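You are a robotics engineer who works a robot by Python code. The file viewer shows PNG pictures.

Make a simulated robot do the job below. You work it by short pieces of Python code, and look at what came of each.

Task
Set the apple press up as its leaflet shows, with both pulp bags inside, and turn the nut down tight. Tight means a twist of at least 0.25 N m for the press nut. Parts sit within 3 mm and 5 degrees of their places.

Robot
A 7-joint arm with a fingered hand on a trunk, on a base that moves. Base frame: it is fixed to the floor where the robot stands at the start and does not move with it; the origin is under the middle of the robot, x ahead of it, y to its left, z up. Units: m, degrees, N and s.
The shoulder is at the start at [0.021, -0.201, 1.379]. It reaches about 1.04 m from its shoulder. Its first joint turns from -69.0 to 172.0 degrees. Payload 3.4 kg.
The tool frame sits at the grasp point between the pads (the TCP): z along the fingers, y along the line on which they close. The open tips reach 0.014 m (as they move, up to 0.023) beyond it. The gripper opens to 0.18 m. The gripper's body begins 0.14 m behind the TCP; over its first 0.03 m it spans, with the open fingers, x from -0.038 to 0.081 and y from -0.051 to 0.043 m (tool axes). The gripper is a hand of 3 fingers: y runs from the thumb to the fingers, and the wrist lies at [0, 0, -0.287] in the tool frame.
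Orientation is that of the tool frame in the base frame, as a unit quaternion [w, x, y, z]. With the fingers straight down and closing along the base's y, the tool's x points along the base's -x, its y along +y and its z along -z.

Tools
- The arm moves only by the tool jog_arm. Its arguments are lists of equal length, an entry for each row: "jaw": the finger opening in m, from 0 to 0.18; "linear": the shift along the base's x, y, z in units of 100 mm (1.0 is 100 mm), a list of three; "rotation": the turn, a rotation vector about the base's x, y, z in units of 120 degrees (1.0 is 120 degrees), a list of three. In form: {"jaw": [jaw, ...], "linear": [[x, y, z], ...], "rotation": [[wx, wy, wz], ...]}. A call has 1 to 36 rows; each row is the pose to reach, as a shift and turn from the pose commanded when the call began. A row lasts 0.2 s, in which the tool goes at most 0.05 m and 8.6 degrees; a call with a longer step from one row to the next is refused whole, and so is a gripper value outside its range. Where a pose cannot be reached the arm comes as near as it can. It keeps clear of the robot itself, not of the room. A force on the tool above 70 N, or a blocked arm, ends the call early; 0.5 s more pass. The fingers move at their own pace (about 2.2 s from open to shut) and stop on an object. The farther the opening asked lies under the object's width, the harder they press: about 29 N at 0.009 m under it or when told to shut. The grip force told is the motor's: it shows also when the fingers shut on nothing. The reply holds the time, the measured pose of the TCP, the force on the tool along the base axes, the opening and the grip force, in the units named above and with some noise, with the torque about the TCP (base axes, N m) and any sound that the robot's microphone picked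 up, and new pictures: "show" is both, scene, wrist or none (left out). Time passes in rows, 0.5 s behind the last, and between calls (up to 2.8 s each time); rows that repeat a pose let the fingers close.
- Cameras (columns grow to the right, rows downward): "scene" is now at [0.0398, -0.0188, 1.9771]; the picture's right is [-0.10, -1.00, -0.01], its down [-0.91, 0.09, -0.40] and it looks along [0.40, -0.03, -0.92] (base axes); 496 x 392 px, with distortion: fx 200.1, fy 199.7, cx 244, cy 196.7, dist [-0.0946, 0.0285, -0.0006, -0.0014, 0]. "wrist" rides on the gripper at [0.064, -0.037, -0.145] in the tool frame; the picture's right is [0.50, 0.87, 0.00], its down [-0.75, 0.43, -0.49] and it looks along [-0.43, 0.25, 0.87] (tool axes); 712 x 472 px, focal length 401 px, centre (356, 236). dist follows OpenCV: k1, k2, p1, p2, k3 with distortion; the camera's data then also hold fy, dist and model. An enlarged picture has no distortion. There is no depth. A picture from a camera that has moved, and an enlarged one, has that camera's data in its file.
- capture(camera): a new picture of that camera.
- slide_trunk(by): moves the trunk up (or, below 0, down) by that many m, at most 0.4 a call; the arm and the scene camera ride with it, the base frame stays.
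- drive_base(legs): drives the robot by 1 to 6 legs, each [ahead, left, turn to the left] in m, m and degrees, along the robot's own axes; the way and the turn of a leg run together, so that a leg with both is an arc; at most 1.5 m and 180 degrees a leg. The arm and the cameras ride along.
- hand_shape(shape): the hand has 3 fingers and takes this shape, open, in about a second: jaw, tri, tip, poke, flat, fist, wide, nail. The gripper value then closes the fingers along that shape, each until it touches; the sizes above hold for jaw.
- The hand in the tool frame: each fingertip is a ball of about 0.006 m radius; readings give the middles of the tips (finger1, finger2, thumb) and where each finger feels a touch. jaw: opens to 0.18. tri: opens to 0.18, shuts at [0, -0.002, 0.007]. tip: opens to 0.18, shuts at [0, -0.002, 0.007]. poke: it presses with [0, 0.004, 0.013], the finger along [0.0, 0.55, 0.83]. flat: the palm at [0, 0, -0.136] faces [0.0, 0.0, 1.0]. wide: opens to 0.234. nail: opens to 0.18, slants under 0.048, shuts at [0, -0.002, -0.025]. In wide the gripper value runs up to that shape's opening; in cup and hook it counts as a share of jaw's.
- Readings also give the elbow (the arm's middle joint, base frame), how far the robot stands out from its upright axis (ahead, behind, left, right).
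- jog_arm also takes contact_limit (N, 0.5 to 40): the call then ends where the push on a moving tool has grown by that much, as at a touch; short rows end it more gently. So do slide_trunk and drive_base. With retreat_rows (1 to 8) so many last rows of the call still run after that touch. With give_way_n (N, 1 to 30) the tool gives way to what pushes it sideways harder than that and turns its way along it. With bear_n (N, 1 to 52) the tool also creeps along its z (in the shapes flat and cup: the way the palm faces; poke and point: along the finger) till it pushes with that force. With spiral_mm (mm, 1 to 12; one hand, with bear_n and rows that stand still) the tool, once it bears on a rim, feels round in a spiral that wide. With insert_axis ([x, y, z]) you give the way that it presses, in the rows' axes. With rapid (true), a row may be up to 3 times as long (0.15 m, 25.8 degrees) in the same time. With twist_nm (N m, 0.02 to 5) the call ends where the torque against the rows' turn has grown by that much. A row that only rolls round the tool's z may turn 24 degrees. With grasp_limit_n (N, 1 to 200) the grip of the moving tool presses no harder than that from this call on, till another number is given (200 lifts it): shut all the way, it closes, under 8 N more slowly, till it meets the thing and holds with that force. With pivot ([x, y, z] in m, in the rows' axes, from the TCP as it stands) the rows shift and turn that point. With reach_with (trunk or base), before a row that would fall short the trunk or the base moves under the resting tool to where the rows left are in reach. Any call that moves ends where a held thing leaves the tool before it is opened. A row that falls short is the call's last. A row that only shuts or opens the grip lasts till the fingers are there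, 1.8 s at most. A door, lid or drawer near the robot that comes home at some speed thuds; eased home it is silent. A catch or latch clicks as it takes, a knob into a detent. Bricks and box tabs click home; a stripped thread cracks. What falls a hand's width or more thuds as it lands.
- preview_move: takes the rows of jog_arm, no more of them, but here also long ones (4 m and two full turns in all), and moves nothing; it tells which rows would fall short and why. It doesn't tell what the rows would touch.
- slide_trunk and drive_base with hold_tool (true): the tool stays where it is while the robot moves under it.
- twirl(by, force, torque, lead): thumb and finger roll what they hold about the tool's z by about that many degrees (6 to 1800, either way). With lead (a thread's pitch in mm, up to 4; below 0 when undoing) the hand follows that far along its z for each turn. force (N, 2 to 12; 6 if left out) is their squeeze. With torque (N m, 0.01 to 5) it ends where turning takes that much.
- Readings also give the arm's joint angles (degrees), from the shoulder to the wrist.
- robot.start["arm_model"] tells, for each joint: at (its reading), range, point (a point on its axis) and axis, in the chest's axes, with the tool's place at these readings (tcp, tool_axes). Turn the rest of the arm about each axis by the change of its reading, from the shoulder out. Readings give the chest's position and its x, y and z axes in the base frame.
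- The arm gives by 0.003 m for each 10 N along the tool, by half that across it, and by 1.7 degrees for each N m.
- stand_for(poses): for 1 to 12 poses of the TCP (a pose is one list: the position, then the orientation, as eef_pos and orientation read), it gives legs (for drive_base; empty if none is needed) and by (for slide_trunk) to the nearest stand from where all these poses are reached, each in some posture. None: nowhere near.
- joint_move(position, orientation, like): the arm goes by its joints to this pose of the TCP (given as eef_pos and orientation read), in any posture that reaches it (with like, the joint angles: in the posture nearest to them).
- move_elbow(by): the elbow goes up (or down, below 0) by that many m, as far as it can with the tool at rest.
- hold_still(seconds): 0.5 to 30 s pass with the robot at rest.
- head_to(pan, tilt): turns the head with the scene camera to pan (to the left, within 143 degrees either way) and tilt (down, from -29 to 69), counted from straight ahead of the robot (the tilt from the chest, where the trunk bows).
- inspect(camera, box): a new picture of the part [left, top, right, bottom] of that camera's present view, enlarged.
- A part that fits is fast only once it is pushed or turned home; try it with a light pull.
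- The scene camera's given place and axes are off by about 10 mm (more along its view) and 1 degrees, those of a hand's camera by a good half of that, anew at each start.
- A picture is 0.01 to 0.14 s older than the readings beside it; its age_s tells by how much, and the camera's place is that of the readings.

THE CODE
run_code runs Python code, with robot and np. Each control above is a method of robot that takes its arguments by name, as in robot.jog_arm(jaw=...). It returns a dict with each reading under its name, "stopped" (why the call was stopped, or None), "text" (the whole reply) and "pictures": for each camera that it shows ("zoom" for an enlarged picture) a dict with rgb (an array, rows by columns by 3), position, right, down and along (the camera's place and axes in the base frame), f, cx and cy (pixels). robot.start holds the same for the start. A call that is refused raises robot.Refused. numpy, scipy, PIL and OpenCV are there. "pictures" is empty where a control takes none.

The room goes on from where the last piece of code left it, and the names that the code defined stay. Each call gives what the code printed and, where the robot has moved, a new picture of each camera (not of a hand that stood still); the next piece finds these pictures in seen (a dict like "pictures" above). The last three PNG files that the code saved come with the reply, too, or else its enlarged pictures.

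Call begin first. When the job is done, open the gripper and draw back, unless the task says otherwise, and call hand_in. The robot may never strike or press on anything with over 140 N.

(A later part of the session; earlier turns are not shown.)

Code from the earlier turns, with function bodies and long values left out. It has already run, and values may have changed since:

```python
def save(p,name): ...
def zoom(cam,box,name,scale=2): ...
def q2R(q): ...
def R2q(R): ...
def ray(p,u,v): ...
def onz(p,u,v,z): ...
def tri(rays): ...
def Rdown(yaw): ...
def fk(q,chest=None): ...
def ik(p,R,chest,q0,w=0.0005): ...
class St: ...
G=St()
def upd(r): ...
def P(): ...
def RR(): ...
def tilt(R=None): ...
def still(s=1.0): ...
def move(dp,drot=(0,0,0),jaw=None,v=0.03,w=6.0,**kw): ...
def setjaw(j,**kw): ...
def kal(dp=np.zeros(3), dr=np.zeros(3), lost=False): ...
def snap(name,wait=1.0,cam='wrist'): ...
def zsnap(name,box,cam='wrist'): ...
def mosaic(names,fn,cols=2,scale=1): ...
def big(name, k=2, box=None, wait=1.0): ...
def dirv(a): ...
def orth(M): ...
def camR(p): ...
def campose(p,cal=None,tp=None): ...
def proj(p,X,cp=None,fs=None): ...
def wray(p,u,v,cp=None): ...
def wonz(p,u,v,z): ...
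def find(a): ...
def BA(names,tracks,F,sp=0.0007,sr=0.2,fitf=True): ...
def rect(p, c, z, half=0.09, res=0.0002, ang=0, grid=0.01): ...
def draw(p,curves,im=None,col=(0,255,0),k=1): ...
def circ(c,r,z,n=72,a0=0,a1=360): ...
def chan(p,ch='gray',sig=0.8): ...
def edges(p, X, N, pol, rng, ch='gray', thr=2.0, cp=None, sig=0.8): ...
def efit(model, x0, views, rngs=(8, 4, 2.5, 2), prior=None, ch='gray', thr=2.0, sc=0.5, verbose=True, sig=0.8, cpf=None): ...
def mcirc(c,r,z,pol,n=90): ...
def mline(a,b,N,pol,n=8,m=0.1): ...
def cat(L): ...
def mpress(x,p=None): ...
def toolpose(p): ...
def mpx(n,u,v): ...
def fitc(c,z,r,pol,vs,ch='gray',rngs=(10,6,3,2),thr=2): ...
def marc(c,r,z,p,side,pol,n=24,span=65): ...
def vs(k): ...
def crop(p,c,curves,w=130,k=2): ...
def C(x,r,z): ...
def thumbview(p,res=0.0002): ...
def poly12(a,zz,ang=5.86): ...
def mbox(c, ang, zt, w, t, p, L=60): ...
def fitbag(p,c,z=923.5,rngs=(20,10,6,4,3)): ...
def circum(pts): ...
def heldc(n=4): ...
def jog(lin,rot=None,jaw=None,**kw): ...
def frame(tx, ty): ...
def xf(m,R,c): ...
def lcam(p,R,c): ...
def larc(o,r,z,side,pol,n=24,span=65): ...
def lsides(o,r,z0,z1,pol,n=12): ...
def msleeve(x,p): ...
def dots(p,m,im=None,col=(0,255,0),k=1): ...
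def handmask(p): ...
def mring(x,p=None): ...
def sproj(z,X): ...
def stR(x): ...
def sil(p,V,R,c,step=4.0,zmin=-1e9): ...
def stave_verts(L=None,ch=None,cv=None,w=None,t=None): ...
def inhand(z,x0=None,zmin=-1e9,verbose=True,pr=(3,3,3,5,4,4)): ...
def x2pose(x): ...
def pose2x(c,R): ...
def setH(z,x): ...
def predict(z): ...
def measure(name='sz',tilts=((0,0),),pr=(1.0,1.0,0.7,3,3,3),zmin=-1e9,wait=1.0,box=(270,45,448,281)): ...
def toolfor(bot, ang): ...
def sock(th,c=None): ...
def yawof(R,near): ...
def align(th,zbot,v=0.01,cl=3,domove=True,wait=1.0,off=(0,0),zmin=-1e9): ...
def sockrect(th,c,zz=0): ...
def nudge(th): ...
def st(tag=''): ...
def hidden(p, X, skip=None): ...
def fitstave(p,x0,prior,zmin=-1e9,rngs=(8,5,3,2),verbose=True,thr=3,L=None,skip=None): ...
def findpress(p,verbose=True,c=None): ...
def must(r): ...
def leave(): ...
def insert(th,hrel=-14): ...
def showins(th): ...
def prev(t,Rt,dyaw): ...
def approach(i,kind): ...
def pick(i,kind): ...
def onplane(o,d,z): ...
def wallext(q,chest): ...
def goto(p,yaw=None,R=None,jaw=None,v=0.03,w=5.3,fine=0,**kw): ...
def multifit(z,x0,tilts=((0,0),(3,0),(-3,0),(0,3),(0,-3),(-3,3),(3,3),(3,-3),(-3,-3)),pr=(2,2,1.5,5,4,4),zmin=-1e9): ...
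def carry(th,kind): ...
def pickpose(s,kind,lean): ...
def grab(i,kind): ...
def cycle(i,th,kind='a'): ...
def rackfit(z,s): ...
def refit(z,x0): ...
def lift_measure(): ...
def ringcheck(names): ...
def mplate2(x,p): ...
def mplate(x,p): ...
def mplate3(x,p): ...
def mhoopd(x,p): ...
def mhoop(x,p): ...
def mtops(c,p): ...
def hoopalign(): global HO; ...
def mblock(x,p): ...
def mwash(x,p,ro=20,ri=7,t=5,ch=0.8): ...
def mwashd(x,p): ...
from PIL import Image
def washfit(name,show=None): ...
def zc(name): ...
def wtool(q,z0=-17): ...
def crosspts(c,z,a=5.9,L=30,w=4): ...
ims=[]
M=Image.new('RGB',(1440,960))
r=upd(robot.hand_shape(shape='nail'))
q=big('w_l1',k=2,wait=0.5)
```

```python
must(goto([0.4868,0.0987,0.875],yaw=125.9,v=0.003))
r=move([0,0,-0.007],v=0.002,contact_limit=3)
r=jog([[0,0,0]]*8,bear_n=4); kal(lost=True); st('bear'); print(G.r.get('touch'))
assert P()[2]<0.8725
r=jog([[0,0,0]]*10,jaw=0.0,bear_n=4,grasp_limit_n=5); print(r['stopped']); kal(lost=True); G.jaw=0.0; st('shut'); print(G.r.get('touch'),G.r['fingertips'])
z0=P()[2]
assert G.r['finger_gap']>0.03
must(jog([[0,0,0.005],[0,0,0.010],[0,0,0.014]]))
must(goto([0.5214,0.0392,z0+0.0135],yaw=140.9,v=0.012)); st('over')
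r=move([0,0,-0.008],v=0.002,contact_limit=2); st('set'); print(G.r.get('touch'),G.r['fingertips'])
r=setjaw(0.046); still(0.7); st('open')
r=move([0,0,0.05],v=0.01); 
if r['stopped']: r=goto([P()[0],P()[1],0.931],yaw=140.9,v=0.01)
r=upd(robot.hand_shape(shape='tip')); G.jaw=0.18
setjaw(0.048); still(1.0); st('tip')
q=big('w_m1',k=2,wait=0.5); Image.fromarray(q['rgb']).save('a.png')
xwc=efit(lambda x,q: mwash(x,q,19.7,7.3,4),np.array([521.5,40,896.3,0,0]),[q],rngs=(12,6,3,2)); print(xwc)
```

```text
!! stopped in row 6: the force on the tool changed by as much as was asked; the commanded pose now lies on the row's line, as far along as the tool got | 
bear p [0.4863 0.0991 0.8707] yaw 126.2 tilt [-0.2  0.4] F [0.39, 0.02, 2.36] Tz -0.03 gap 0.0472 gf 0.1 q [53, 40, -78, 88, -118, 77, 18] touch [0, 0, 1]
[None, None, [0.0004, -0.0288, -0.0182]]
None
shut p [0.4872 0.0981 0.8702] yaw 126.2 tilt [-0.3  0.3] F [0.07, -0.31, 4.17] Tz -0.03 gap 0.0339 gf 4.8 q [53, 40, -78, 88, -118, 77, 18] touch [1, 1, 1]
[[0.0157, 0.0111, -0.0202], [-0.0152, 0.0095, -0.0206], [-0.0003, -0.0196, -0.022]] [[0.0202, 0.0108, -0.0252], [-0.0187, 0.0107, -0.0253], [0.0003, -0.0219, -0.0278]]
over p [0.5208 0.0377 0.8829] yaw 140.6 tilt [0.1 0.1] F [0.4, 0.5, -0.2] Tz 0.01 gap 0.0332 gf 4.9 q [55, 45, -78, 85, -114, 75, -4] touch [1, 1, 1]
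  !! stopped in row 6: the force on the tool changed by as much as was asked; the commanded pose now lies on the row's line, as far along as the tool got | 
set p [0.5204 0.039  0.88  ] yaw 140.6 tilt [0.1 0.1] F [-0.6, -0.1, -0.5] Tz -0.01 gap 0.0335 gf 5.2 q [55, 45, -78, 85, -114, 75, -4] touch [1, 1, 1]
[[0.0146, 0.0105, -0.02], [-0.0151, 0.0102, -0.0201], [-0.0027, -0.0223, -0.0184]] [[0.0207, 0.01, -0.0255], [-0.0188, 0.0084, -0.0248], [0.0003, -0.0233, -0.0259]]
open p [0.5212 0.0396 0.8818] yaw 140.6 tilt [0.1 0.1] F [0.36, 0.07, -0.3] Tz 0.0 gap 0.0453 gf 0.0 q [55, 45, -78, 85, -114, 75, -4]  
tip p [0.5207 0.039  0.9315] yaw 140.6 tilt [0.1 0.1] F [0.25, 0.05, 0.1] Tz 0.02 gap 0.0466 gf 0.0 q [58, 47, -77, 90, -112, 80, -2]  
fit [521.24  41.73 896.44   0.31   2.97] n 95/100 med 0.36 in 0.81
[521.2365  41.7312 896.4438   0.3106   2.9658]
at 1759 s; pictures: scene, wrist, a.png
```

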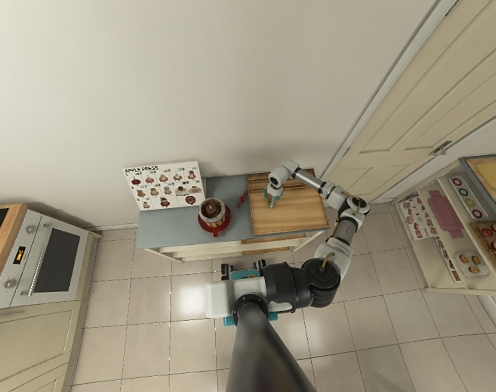

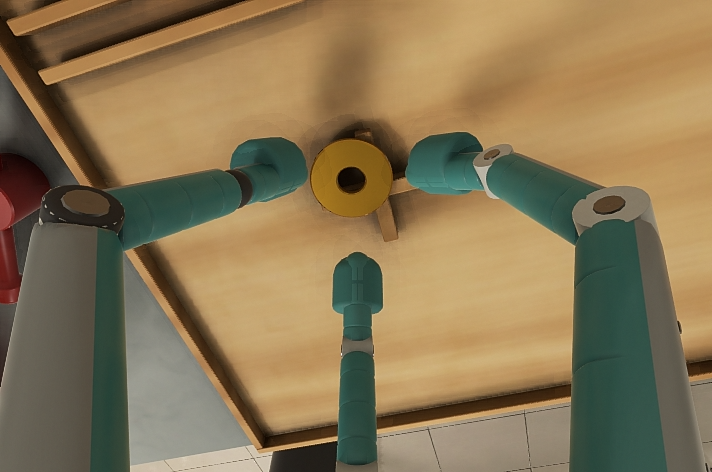

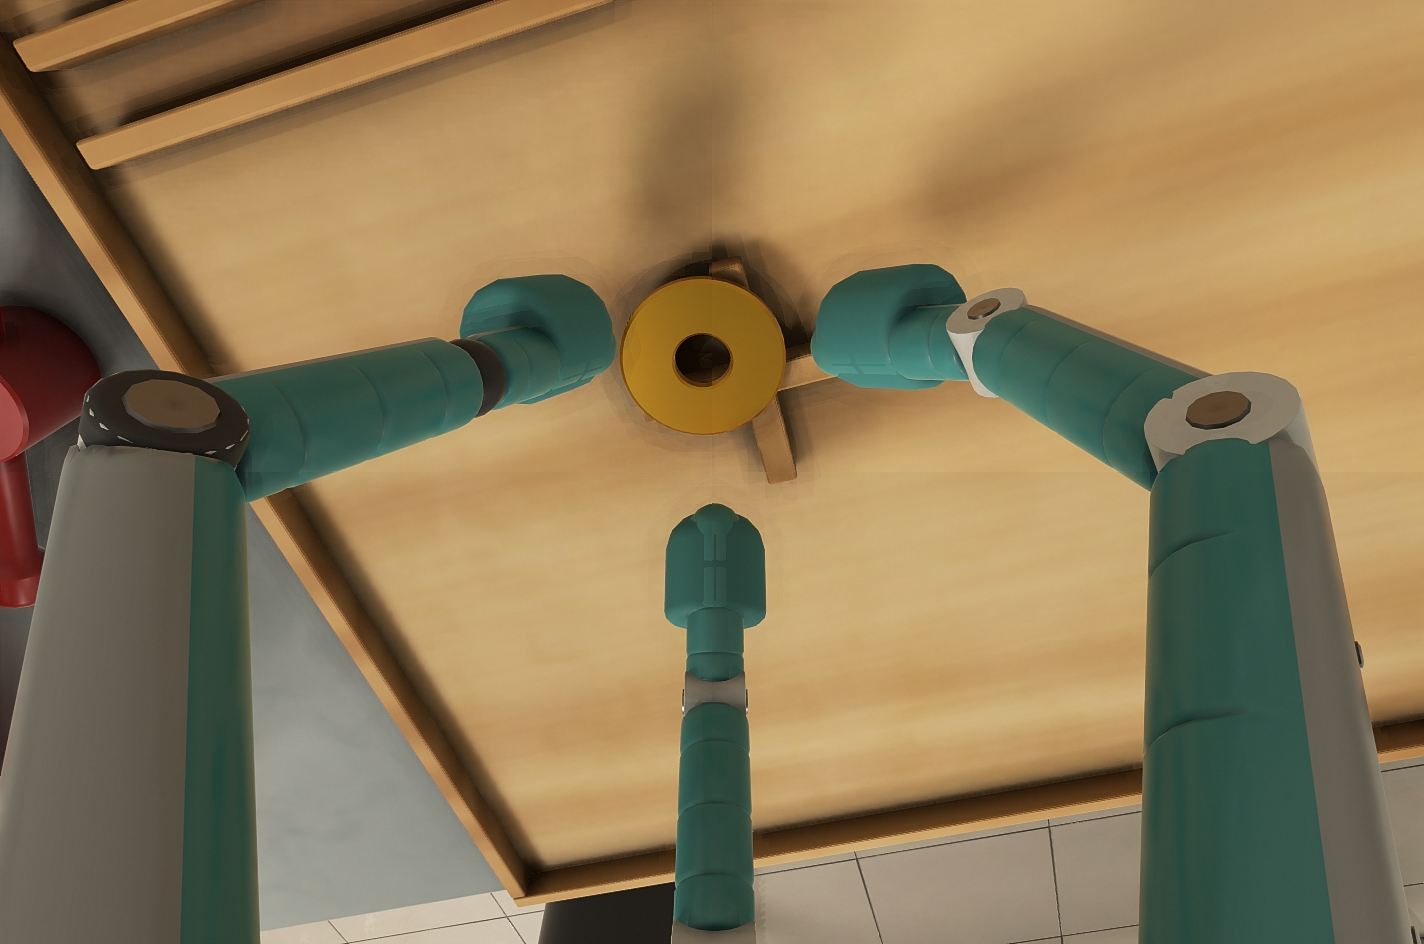

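```python
must(goto([0.5215,0.0413,0.915],yaw=140.9,v=0.004)); still(0.7)
goto([0.5215,0.0413,0.9065],yaw=140.9,v=0.002); still(1.2); st('down')
q=big('w_m2',k=2,wait=0.5); wtool(q,8)
def wflat(q,z0):
    tp=toolpose(q)
    x=efit(lambda x,q: mwash(np.array([x[0],x[1],x[2],0,0]),q,19.7,7.3,4),np.array([tp[0][0]*1000,tp[0][1]*1000,tp[0][2]*1000-z0]),[q],rngs=(8,4,3,2),verbose=False)
    print('flat: world',np.round(x,1),'in tool',np.round(tp[1].T@(x[:3]-tp[0]*1000),2),'tcp',np.round(tp[0]*1000,1)); return x
wflat(q,8)
Image.fromarray(q['rgb']).crop((412,200,1012,600)).resize((1200,800),Image.LANCZOS).save('a.png')
```

```text
down p [0.5221 0.0421 0.9072] yaw 141.1 tilt [-0.  -0.4] F [0.16, -0.09, 0.02] Tz -0.01 gap 0.0466 gf 0.1 q [57, 46, -78, 88, -113, 78, -3]  
in tool [-0.13  0.02  9.77] tilt [-0.8  1.4]
flat: world [521.   42.3 895.8] in tool [-0.41  0.33 10.7 ] tcp [521.5  42.4 906.5]
at 1765 s; pictures: scene, wrist, a.png
```

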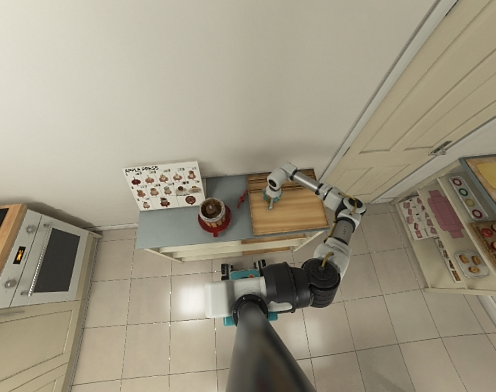

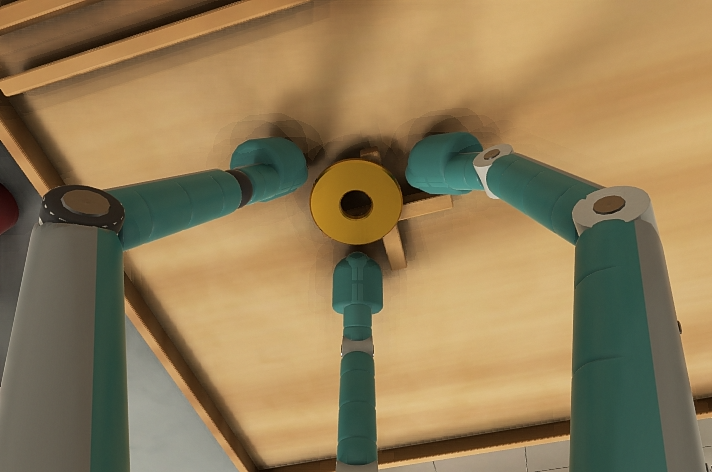

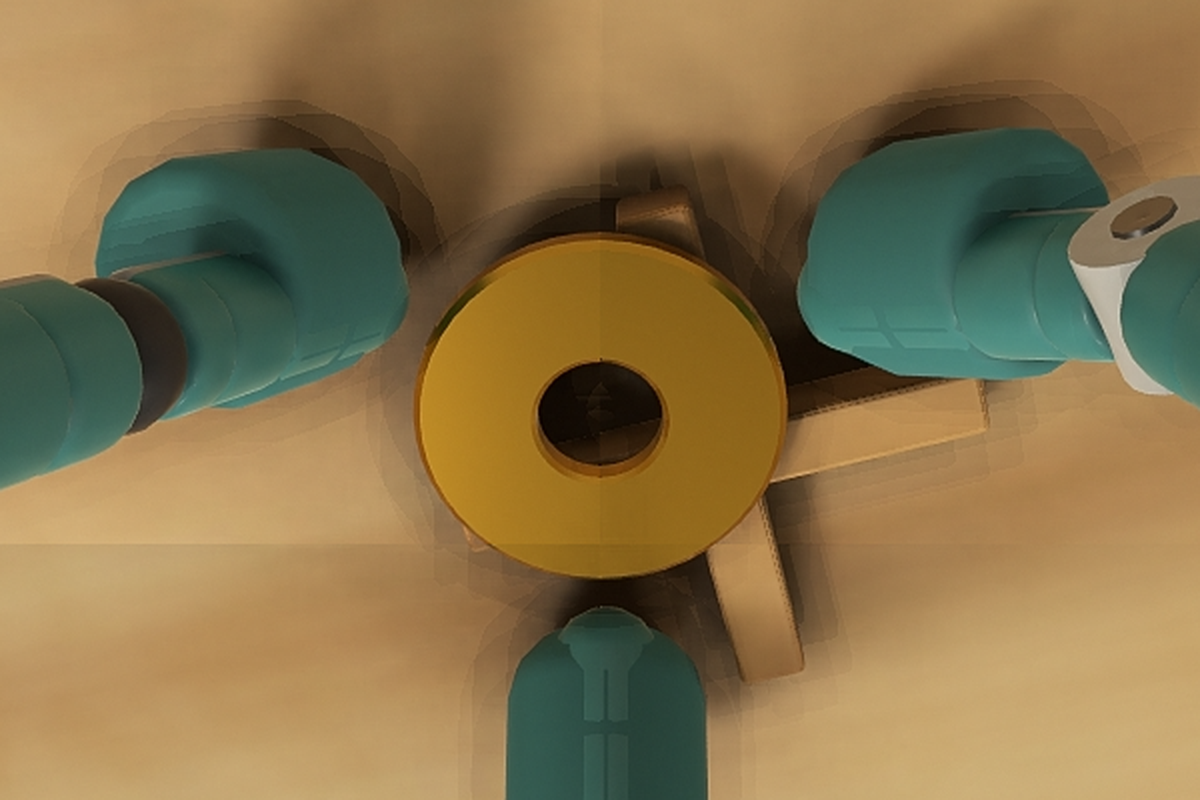

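```python
jog([[0,0,-0.0012]]*3); still(1.2); st('lower')
q=big('w_m3',k=2,wait=0.5); wtool(q,8); wflat(q,8)
ims=[]
for j in (0.0405,0.037):
    r=setjaw(j,grasp_limit_n=6); still(1.0); st(j); print(G.r.get('touch'),G.r['fingertips'])
    ims.append(Image.fromarray(robot.inspect(camera='wrist',box=[266,140,446,260])['pictures']['zoom']['rgb']).resize((900,600)))
M=Image.new('RGB',(1800,600)); [M.paste(x,(900*i,0)) for i,x in enumerate(ims)]; M.save('b.png')
```

```text
lower p [0.5221 0.0421 0.9072] yaw 141.1 tilt [-0.  -0.4] F [-0.12, -0.09, -0.03] Tz 0.0 gap 0.0466 gf 0.1 q [57, 46, -78, 88, -113, 78, -3]  
in tool [-0.12 -0.05  9.66] tilt [-0.8  1.6]
flat: world [521.   42.4 895.3] in tool [-0.44  0.32 10.72] tcp [521.6  42.5 906.1]
0.0405 p [0.5221 0.0421 0.9072] yaw 141.1 tilt [-0.  -0.4] F [0.0, 0.06, 0.13] Tz -0.03 gap 0.0394 gf 0.0 q [57, 46, -78, 88, -113, 78, -3]  
None [[0.0233, 0.013, 0.0075], [-0.0228, 0.013, 0.0069], [-0.0001, -0.0264, 0.0073]]
0.037 p [0.5222 0.0422 0.9069] yaw 141.1 tilt [-0.  -0.4] F [-0.02, 0.1, 0.05] Tz 0.0 gap 0.0375 gf 0.0 q [57, 46, -78, 87, -113, 78, -3]  
None [[0.0212, 0.0137, 0.0068], [-0.022, 0.0129, 0.0073], [0.0002, -0.0254, 0.0071]]
at 1771 s; pictures: scene, wrist, b.png
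```

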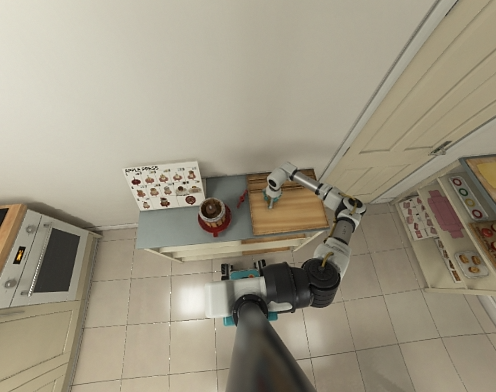

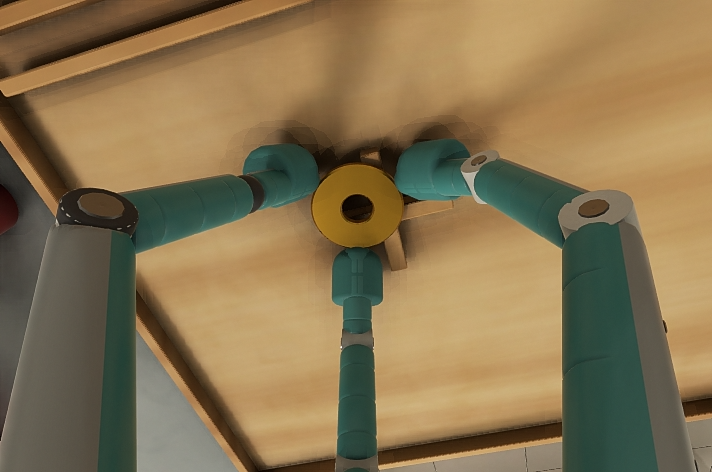

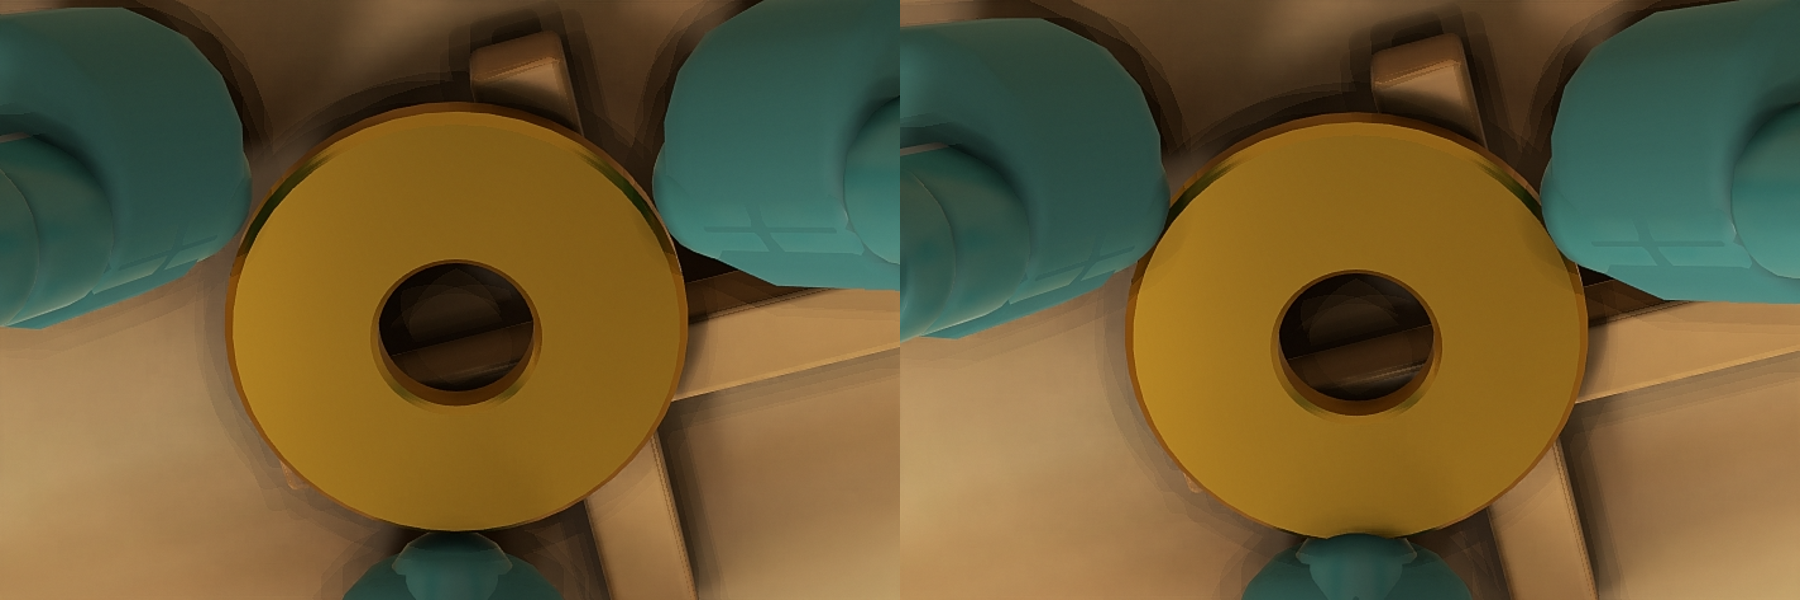

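```python
r=setjaw(0.033,grasp_limit_n=6); still(1.0); st('33')
def tavg(n=6):
    T=[];Fp=[]
    for i in range(n):
        still(0.5); t=G.r.get('touch') or [None]*3
        T.append([x if x else [np.nan]*3 for x in t]); Fp.append(G.r['fingertips'])
    T=np.nanmean(np.array(T,float),0)*1000; Fp=np.mean(Fp,0)*1000
    print('touch',np.round(T,1).tolist(),'ball',np.round(Fp,1).tolist(),'gap',G.r['finger_gap'],'gf',G.r['grasp_force'])
tavg()
q=big('w_m4',k=2,wait=0.5); wtool(q,8)
Image.fromarray(robot.inspect(camera='wrist',box=[266,140,446,260])['pictures']['zoom']['rgb']).resize((900,600)).save('b.png')
```

```text
33 p [0.5223 0.0422 0.9068] yaw 141.1 tilt [-0.  -0.4] F [0.31, 0.21, 0.04] Tz -0.01 gap 0.0353 gf 5.9 q [57, 46, -78, 87, -113, 78, -3] touch [1, 1, 1]
touch [[15.1, 10.1, 7.2], [-17.8, 10.0, 7.1], [-1.0, -18.1, 7.1]] ball [[18.8, 11.7, 6.5], [-22.3, 12.7, 7.0], [-0.3, -22.1, 6.7]] gap 0.0351 gf 6.2
in tool [-2.01  1.72  9.35] tilt [-1.7  1.3]
at 1776 s; pictures: scene, wrist, b.png
```

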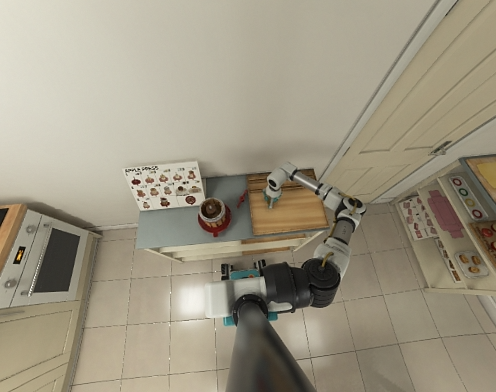

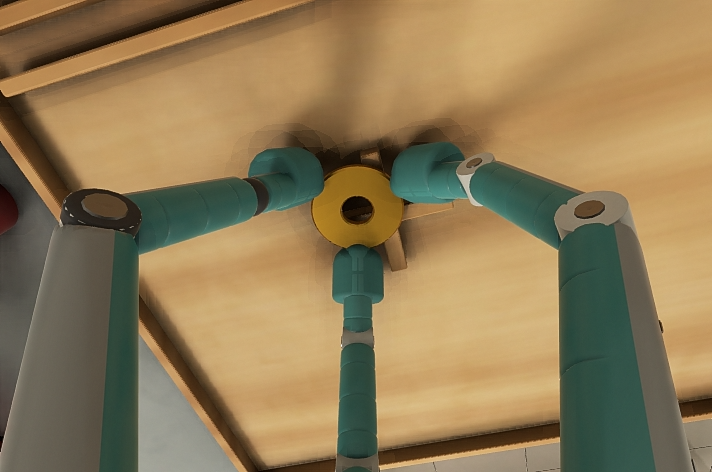

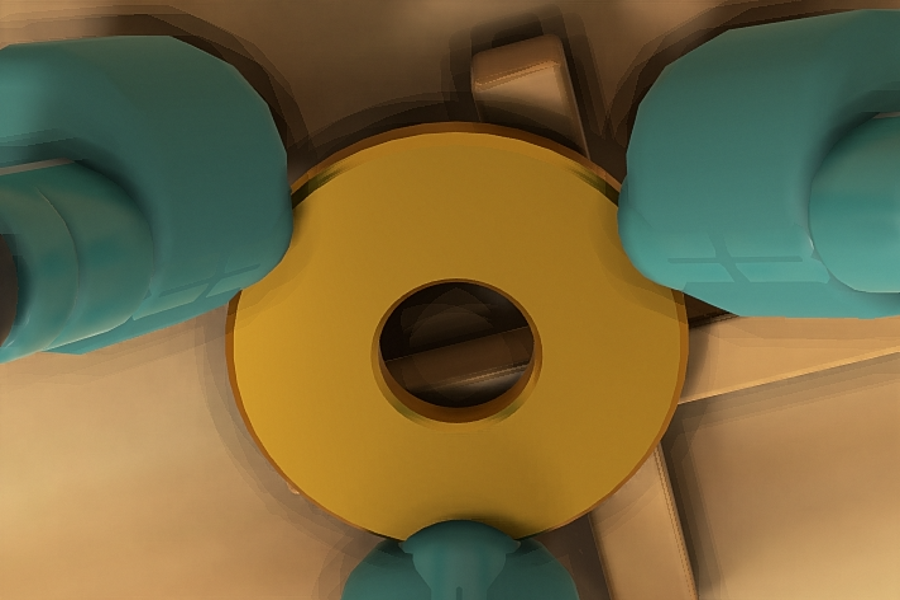

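```python
r=setjaw(0.045); still(0.5)
for it in range(4):
    jog([[0,0,-0.0008]]*3); still(1.0)
    q=big('w_m5',k=2,wait=0.5); x=wtool(q,8); tz=toolpose(q)[0][2]*1000-x[2]; print(P())
    if tz<8.6: break
r=setjaw(0.0385,grasp_limit_n=5); still(0.5)
r=setjaw(0.033,grasp_limit_n=5); still(1.0); st('33'); tavg()
q=big('w_m6',k=2,wait=0.5); wtool(q,8)
Image.fromarray(robot.inspect(camera='wrist',box=[266,140,446,260])['pictures']['zoom']['rgb']).resize((900,600)).save('b.png')
```

```text
in tool [  6.84  -5.04 -11.23] tilt [10.3  9.1]
[0.5224 0.0425 0.9061]
33 p [0.5224 0.0424 0.9059] yaw 141.1 tilt [-0.  -0.4] F [0.01, -0.03, -0.2] Tz 0.0 gap 0.0363 gf 4.9 q [57, 46, -78, 87, -113, 78, -4] touch [1, 1, 1]
touch [[15.1, 10.5, 6.8], [-17.6, 9.8, 7.3], [-1.2, -18.1, 7.2]] ball [[19.2, 12.0, 7.3], [-20.8, 11.7, 7.5], [-0.6, -22.9, 7.1]] gap 0.0359 gf 5.3
in tool [-1.77  1.41  7.52] tilt [-1.7  1.2]
at 1788 s; pictures: scene, wrist, b.png
```

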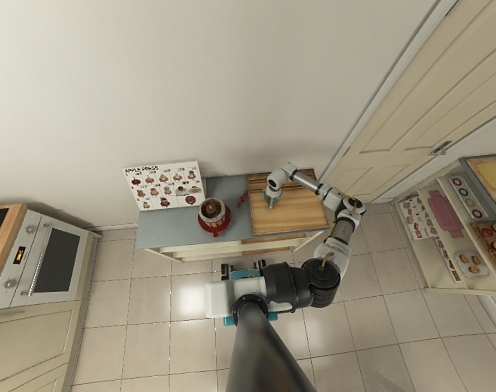

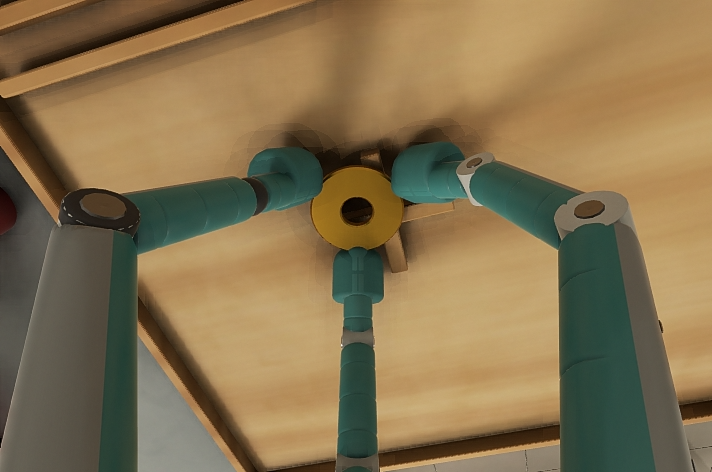

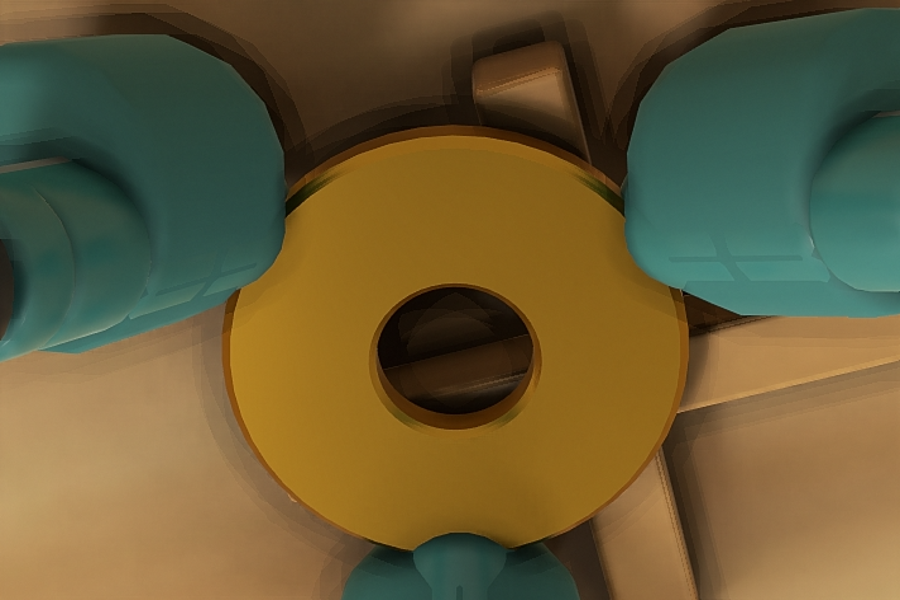

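```python
def zimg(): return Image.fromarray(robot.inspect(camera='wrist',box=[266,140,446,260])['pictures']['zoom']['rgb']).resize((900,600))
must(jog([[0,0,0.002],[0,0,0.004],[0,0,0.004]])); still(1.0); st('lift'); tavg(3)
q=big('w_n1',k=2,wait=0.5); wtool(q,7.5); A=zimg()
rows=[]
for k in range(3):
    rows+=[[0,0.004,0.014],[0,0.008,0.001],[0.008,0.008,0.012],[0,0.004,0.001],[0.012,0.007,0.014],[0,0,0.001],[-0.012,0.0,0.004],[0,0,0]]
for it in range(2):
    assert G.r['finger_gap']>0.034
    r=must(jog(rows+[[0,0,0]])); still(15); st('t'); tavg(3)
    q=big('w_n2',k=2,wait=0.5); wtool(q,7.5)
B=zimg()
M=Image.new('RGB',(1800,600)); [M.paste(x,(900*i,0)) for i,x in enumerate((A,B))]; M.save('b.png')
```

```text
lift p [0.5203 0.041  0.9083] yaw 141.1 tilt [-0.  -0.4] F [-0.21, 0.11, -0.18] Tz -0.02 gap 0.0366 gf 5.1 q [57, 46, -78, 88, -113, 78, -3] touch [1, 1, 1]
touch [[15.5, 11.2, 6.9], [-17.0, 10.6, 7.1], [-1.2, -18.2, 7.0]] ball [[20.0, 11.5, 7.7], [-20.8, 12.5, 6.2], [-0.6, -22.9, 7.1]] gap 0.0366 gf 4.8
in tool [-1.83  1.41  7.42] tilt [-1.1  1. ]
t p [0.5205 0.0405 0.9085] yaw 141.1 tilt [-0.  -0.4] F [-0.01, -0.01, -0.38] Tz 0.01 gap 0.0349 gf 4.6 q [57, 46, -77, 88, -113, 78, -4] touch [1, 1, 1]
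touch [[15.7, 11.4, 7.2], [-17.0, 9.7, 7.1], [-0.7, -17.5, 6.6]] ball [[19.2, 12.6, 7.1], [-20.9, 13.0, 7.0], [-0.6, -22.9, 7.1]] gap 0.0349 gf 5.4
in tool [-1.72  1.49  7.77] tilt [-2.   1.4]
t p [0.5213 0.0407 0.9099] yaw 141.1 tilt [-0.  -0.4] F [0.02, -0.03, -0.39] Tz -0.01 gap 0.0363 gf 3.0 q [57, 46, -78, 88, -113, 78, -3] touch [1, 1, 1]
touch [[15.8, 10.9, 7.4], [-16.6, 10.4, 6.7], [-0.9, -18.2, 6.9]] ball [[19.2, 12.6, 7.1], [-20.1, 12.6, 7.2], [-0.6, -22.9, 7.1]] gap 0.0364 gf 3.3
in tool [-1.22  1.43  7.61] tilt [-1.3  1. ]
at 1836 s; pictures: scene, wrist, b.png
```

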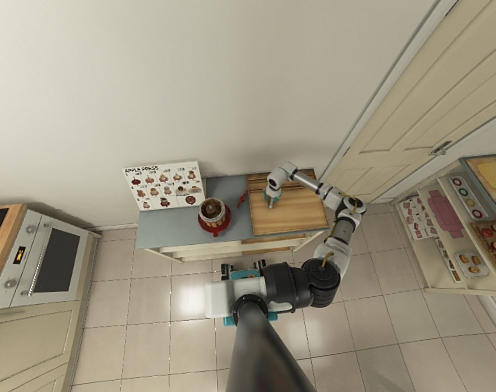

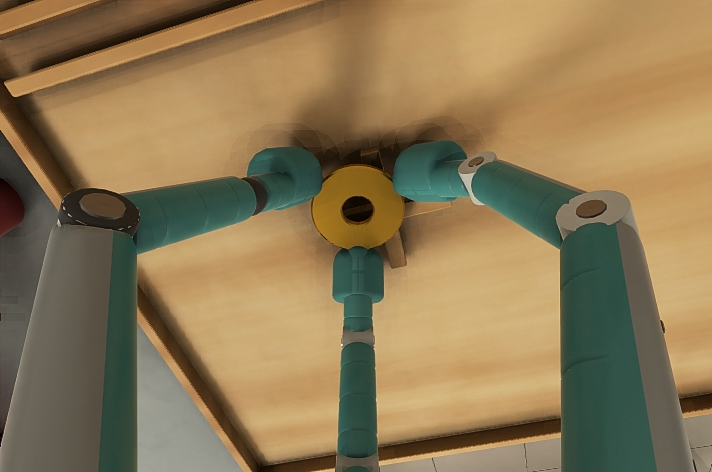

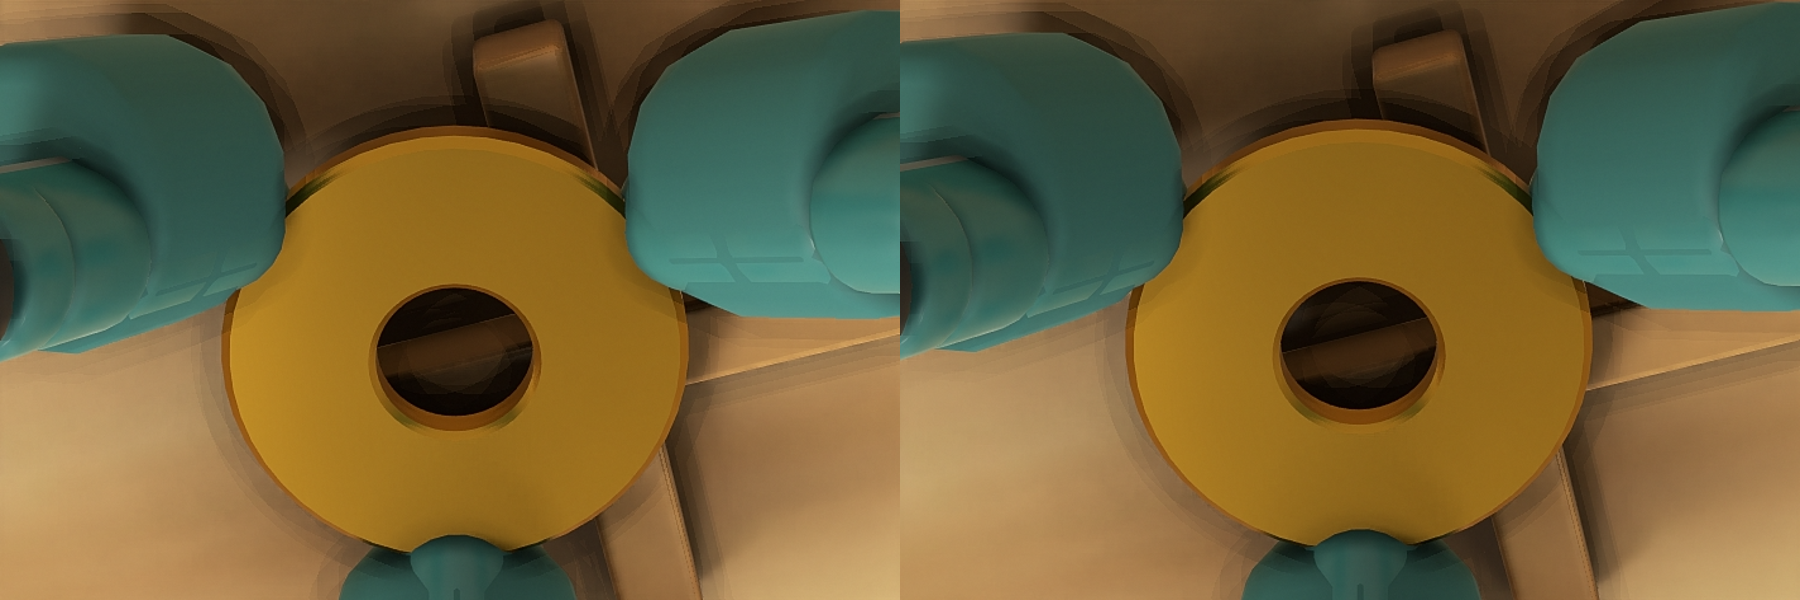

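```python
def chk(tag):
    st(tag); t=G.r.get('touch'); print(t)
    assert G.r['finger_gap']>0.0335 and t and all(t) and max(x[2] for x in t)<0.0095 and min(x[2] for x in t)>0.0045
still(2); chk('start')
must(goto([0.505,0.085,0.925],yaw=140.9,v=0.008)); chk('a')
must(goto([0.500,0.100,0.99],yaw=140.9,v=0.010)); chk('b')
must(goto([0.490,0.120,1.125],yaw=140.9,v=0.012)); chk('c')
must(goto([0.4131,0.3771,1.125],yaw=140.9,v=0.014)); chk('d')
must(goto([0.4131,0.3771,1.111],yaw=140.9,v=0.004)); still(1.0); chk('hover')
q=big('w_p1',k=2,wait=0.7)
Image.fromarray(q['rgb']).save('a.png')
c=findpress(q); print(c); x=wtool(q,7.5); print(x, toolpose(q)[0])
```

```text
start p [0.5213 0.0407 0.9099] yaw 141.1 tilt [-0.  -0.4] F [-0.03, 0.05, -0.44] Tz 0.0 gap 0.0364 gf 3.4 q [57, 46, -78, 88, -113, 78, -3] touch [1, 1, 1]
[[0.0157, 0.0112, 0.0074], [-0.0168, 0.0102, 0.0076], [-0.0014, -0.0184, 0.0071]]
a p [0.5055 0.0839 0.9252] yaw 141.1 tilt [-0.  -0.4] F [-0.2, 0.5, -1.2] Tz -0.01 gap 0.0357 gf 3.6 q [58, 43, -78, 91, -114, 81, 3] touch [1, 1, 1]
[[0.0155, 0.0109, 0.0067], [-0.0169, 0.0103, 0.0077], [-0.0012, -0.0195, 0.0072]]
b p [0.4998 0.1002 0.9902] yaw 141.1 tilt [-0.  -0.4] F [0.0, -0.3, -0.9] Tz 0.0 gap 0.0348 gf 3.4 q [63, 43, -76, 97, -111, 88, 7] touch [1, 1, 1]
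[[0.0158, 0.0103, 0.0077], [-0.017, 0.0097, 0.0065], [-0.0016, -0.0184, 0.0076]]
c p [0.4911 0.1174 1.125 ] yaw 141.1 tilt [-0.  -0.4] F [0.9, -0.5, -0.2] Tz -0.01 gap 0.0351 gf 3.8 q [73, 41, -71, 102, -102, 101, 12] touch [1, 1, 1]
[[0.0164, 0.0109, 0.0069], [-0.0174, 0.0105, 0.0074], [-0.0011, -0.019, 0.0071]]
d p [0.413  0.377  1.1243] yaw 140.8 tilt [0.  0.1] F [-0.8, -0.6, -0.1] Tz 0.02 gap 0.0356 gf 3.4 q [78, 6, -79, 88, -103, 99, 35] touch [1, 1, 1]
[[0.016, 0.0113, 0.0068], [-0.017, 0.0105, 0.0071], [-0.0008, -0.0179, 0.0066]]
hover p [0.4124 0.3781 1.1118] yaw 140.8 tilt [0.  0.1] F [-0.26, -0.01, -0.26] Tz -0.04 gap 0.0356 gf 4.0 q [77, 6, -80, 88, -103, 98, 35] touch [1, 1, 1]
[[0.0163, 0.0112, 0.0073], [-0.0164, 0.0102, 0.007], [-0.0006, -0.0179, 0.0069]]
fit [412.18 378.77 941.07] n 62/129 med 0.10 in 1.00
[412.1757 378.769  941.0652]
in tool [-2.25  1.79  9.67] tilt [ 0.1 -1.5]
[ 409.4709  380.3437 1102.9021    0.1303   -1.523 ] [0.4123 0.3803 1.1126]
at 1857 s; pictures: scene, wrist, a.png
```

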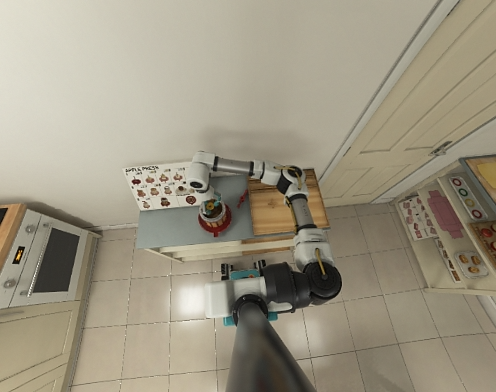

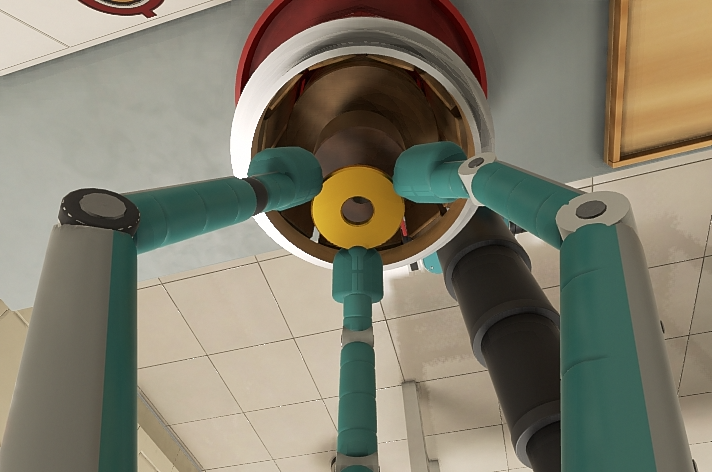

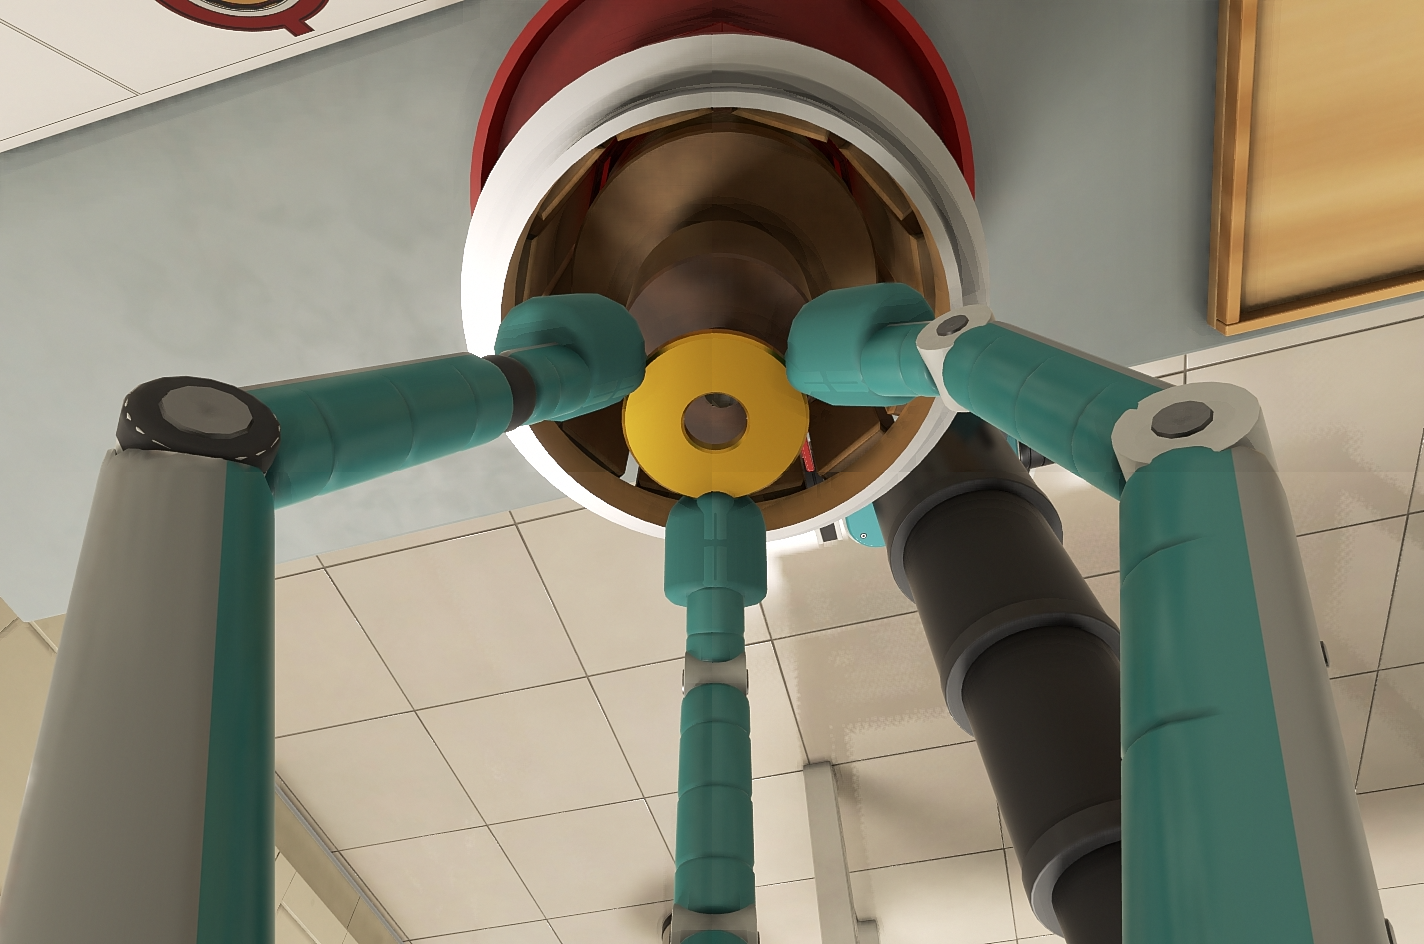

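```python
def woff(name):
    q=big(name,k=2,wait=0.8); c=findpress(q,verbose=False); tp=toolpose(q)
    x=efit(lambda x,q: mwash(np.array([x[0],x[1],tp[0][2]*1000-7.6,0,0]),q,19.7,7.3,4),np.array([tp[0][0]*1000-1.5,tp[0][1]*1000]),[q],rngs=(8,4,3,2),verbose=False)
    print('press',np.round(c,1),'washer',np.round(x,1),'off',np.round(x-c[:2],2),'washer bottom above rod top',round(tp[0][2]*1000-11.6-(c[2]+150.7),1)); return q,x-c[:2]
move([0.0018,-0.0014,-0.0065],v=0.002); still(0.7)
q,off=woff('w_p2'); zimg().save('b.png')
```

```text
press [413.5 377.2 941.2] washer [412.7 376.2] off [-0.74 -0.94] washer bottom above rod top 1.8
at 1860 s; pictures: scene, wrist, b.png
```

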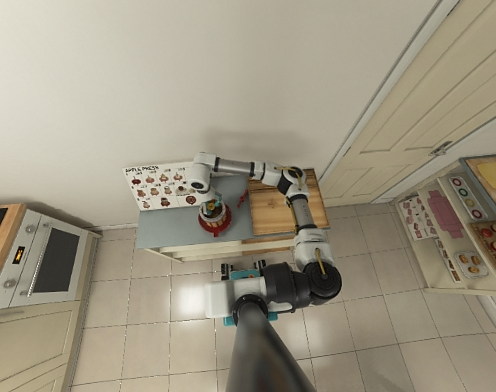

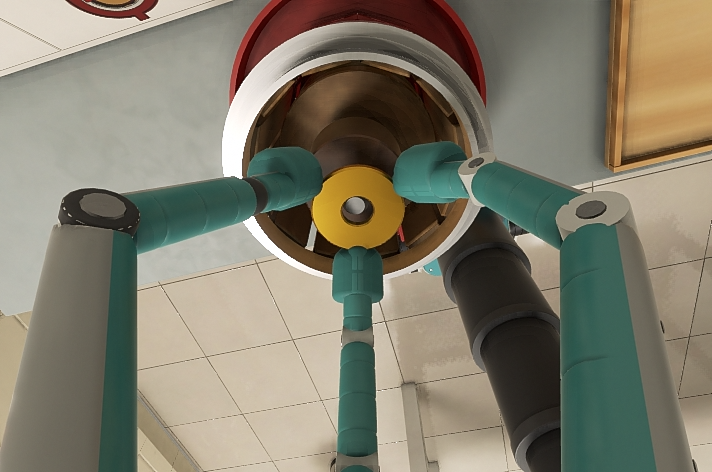

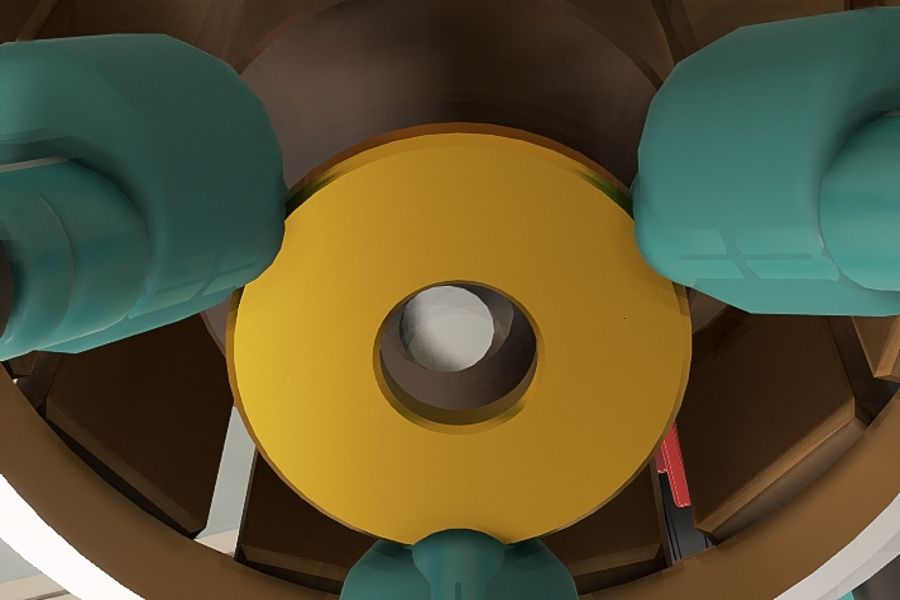

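```python
jog([[0.0007,0.0009,0]]*3); still(0.7)
q,off=woff('w_p3'); A=zimg()
assert np.linalg.norm(off)<1.6
r=move([-off[0]/2000,-off[1]/2000,-0.019],v=0.002,contact_limit=2); still(0.7); st('down'); print(G.r.get('touch'))
B=zimg()
M=Image.new('RGB',(1800,600)); [M.paste(x,(900*i,0)) for i,x in enumerate((A,B))]; M.save('b.png')
```

```text
press [412.1 377.  940.9] washer [413.  377.3] off [0.88 0.25] washer bottom above rod top 1.8
down p [0.4149 0.3777 1.0862] yaw 140.8 tilt [-0.1  0.1] F [-0.45, -0.26, 1.71] Tz 0.02 gap 0.0357 gf 3.5 q [75, 7, -81, 88, -105, 96, 34] touch [1, 1, 1]
[[0.0166, 0.0115, 0.0066], [-0.0177, 0.0113, 0.0096], [-0.0013, -0.0178, 0.0069]]
at 1867 s; pictures: scene, wrist, b.png
```

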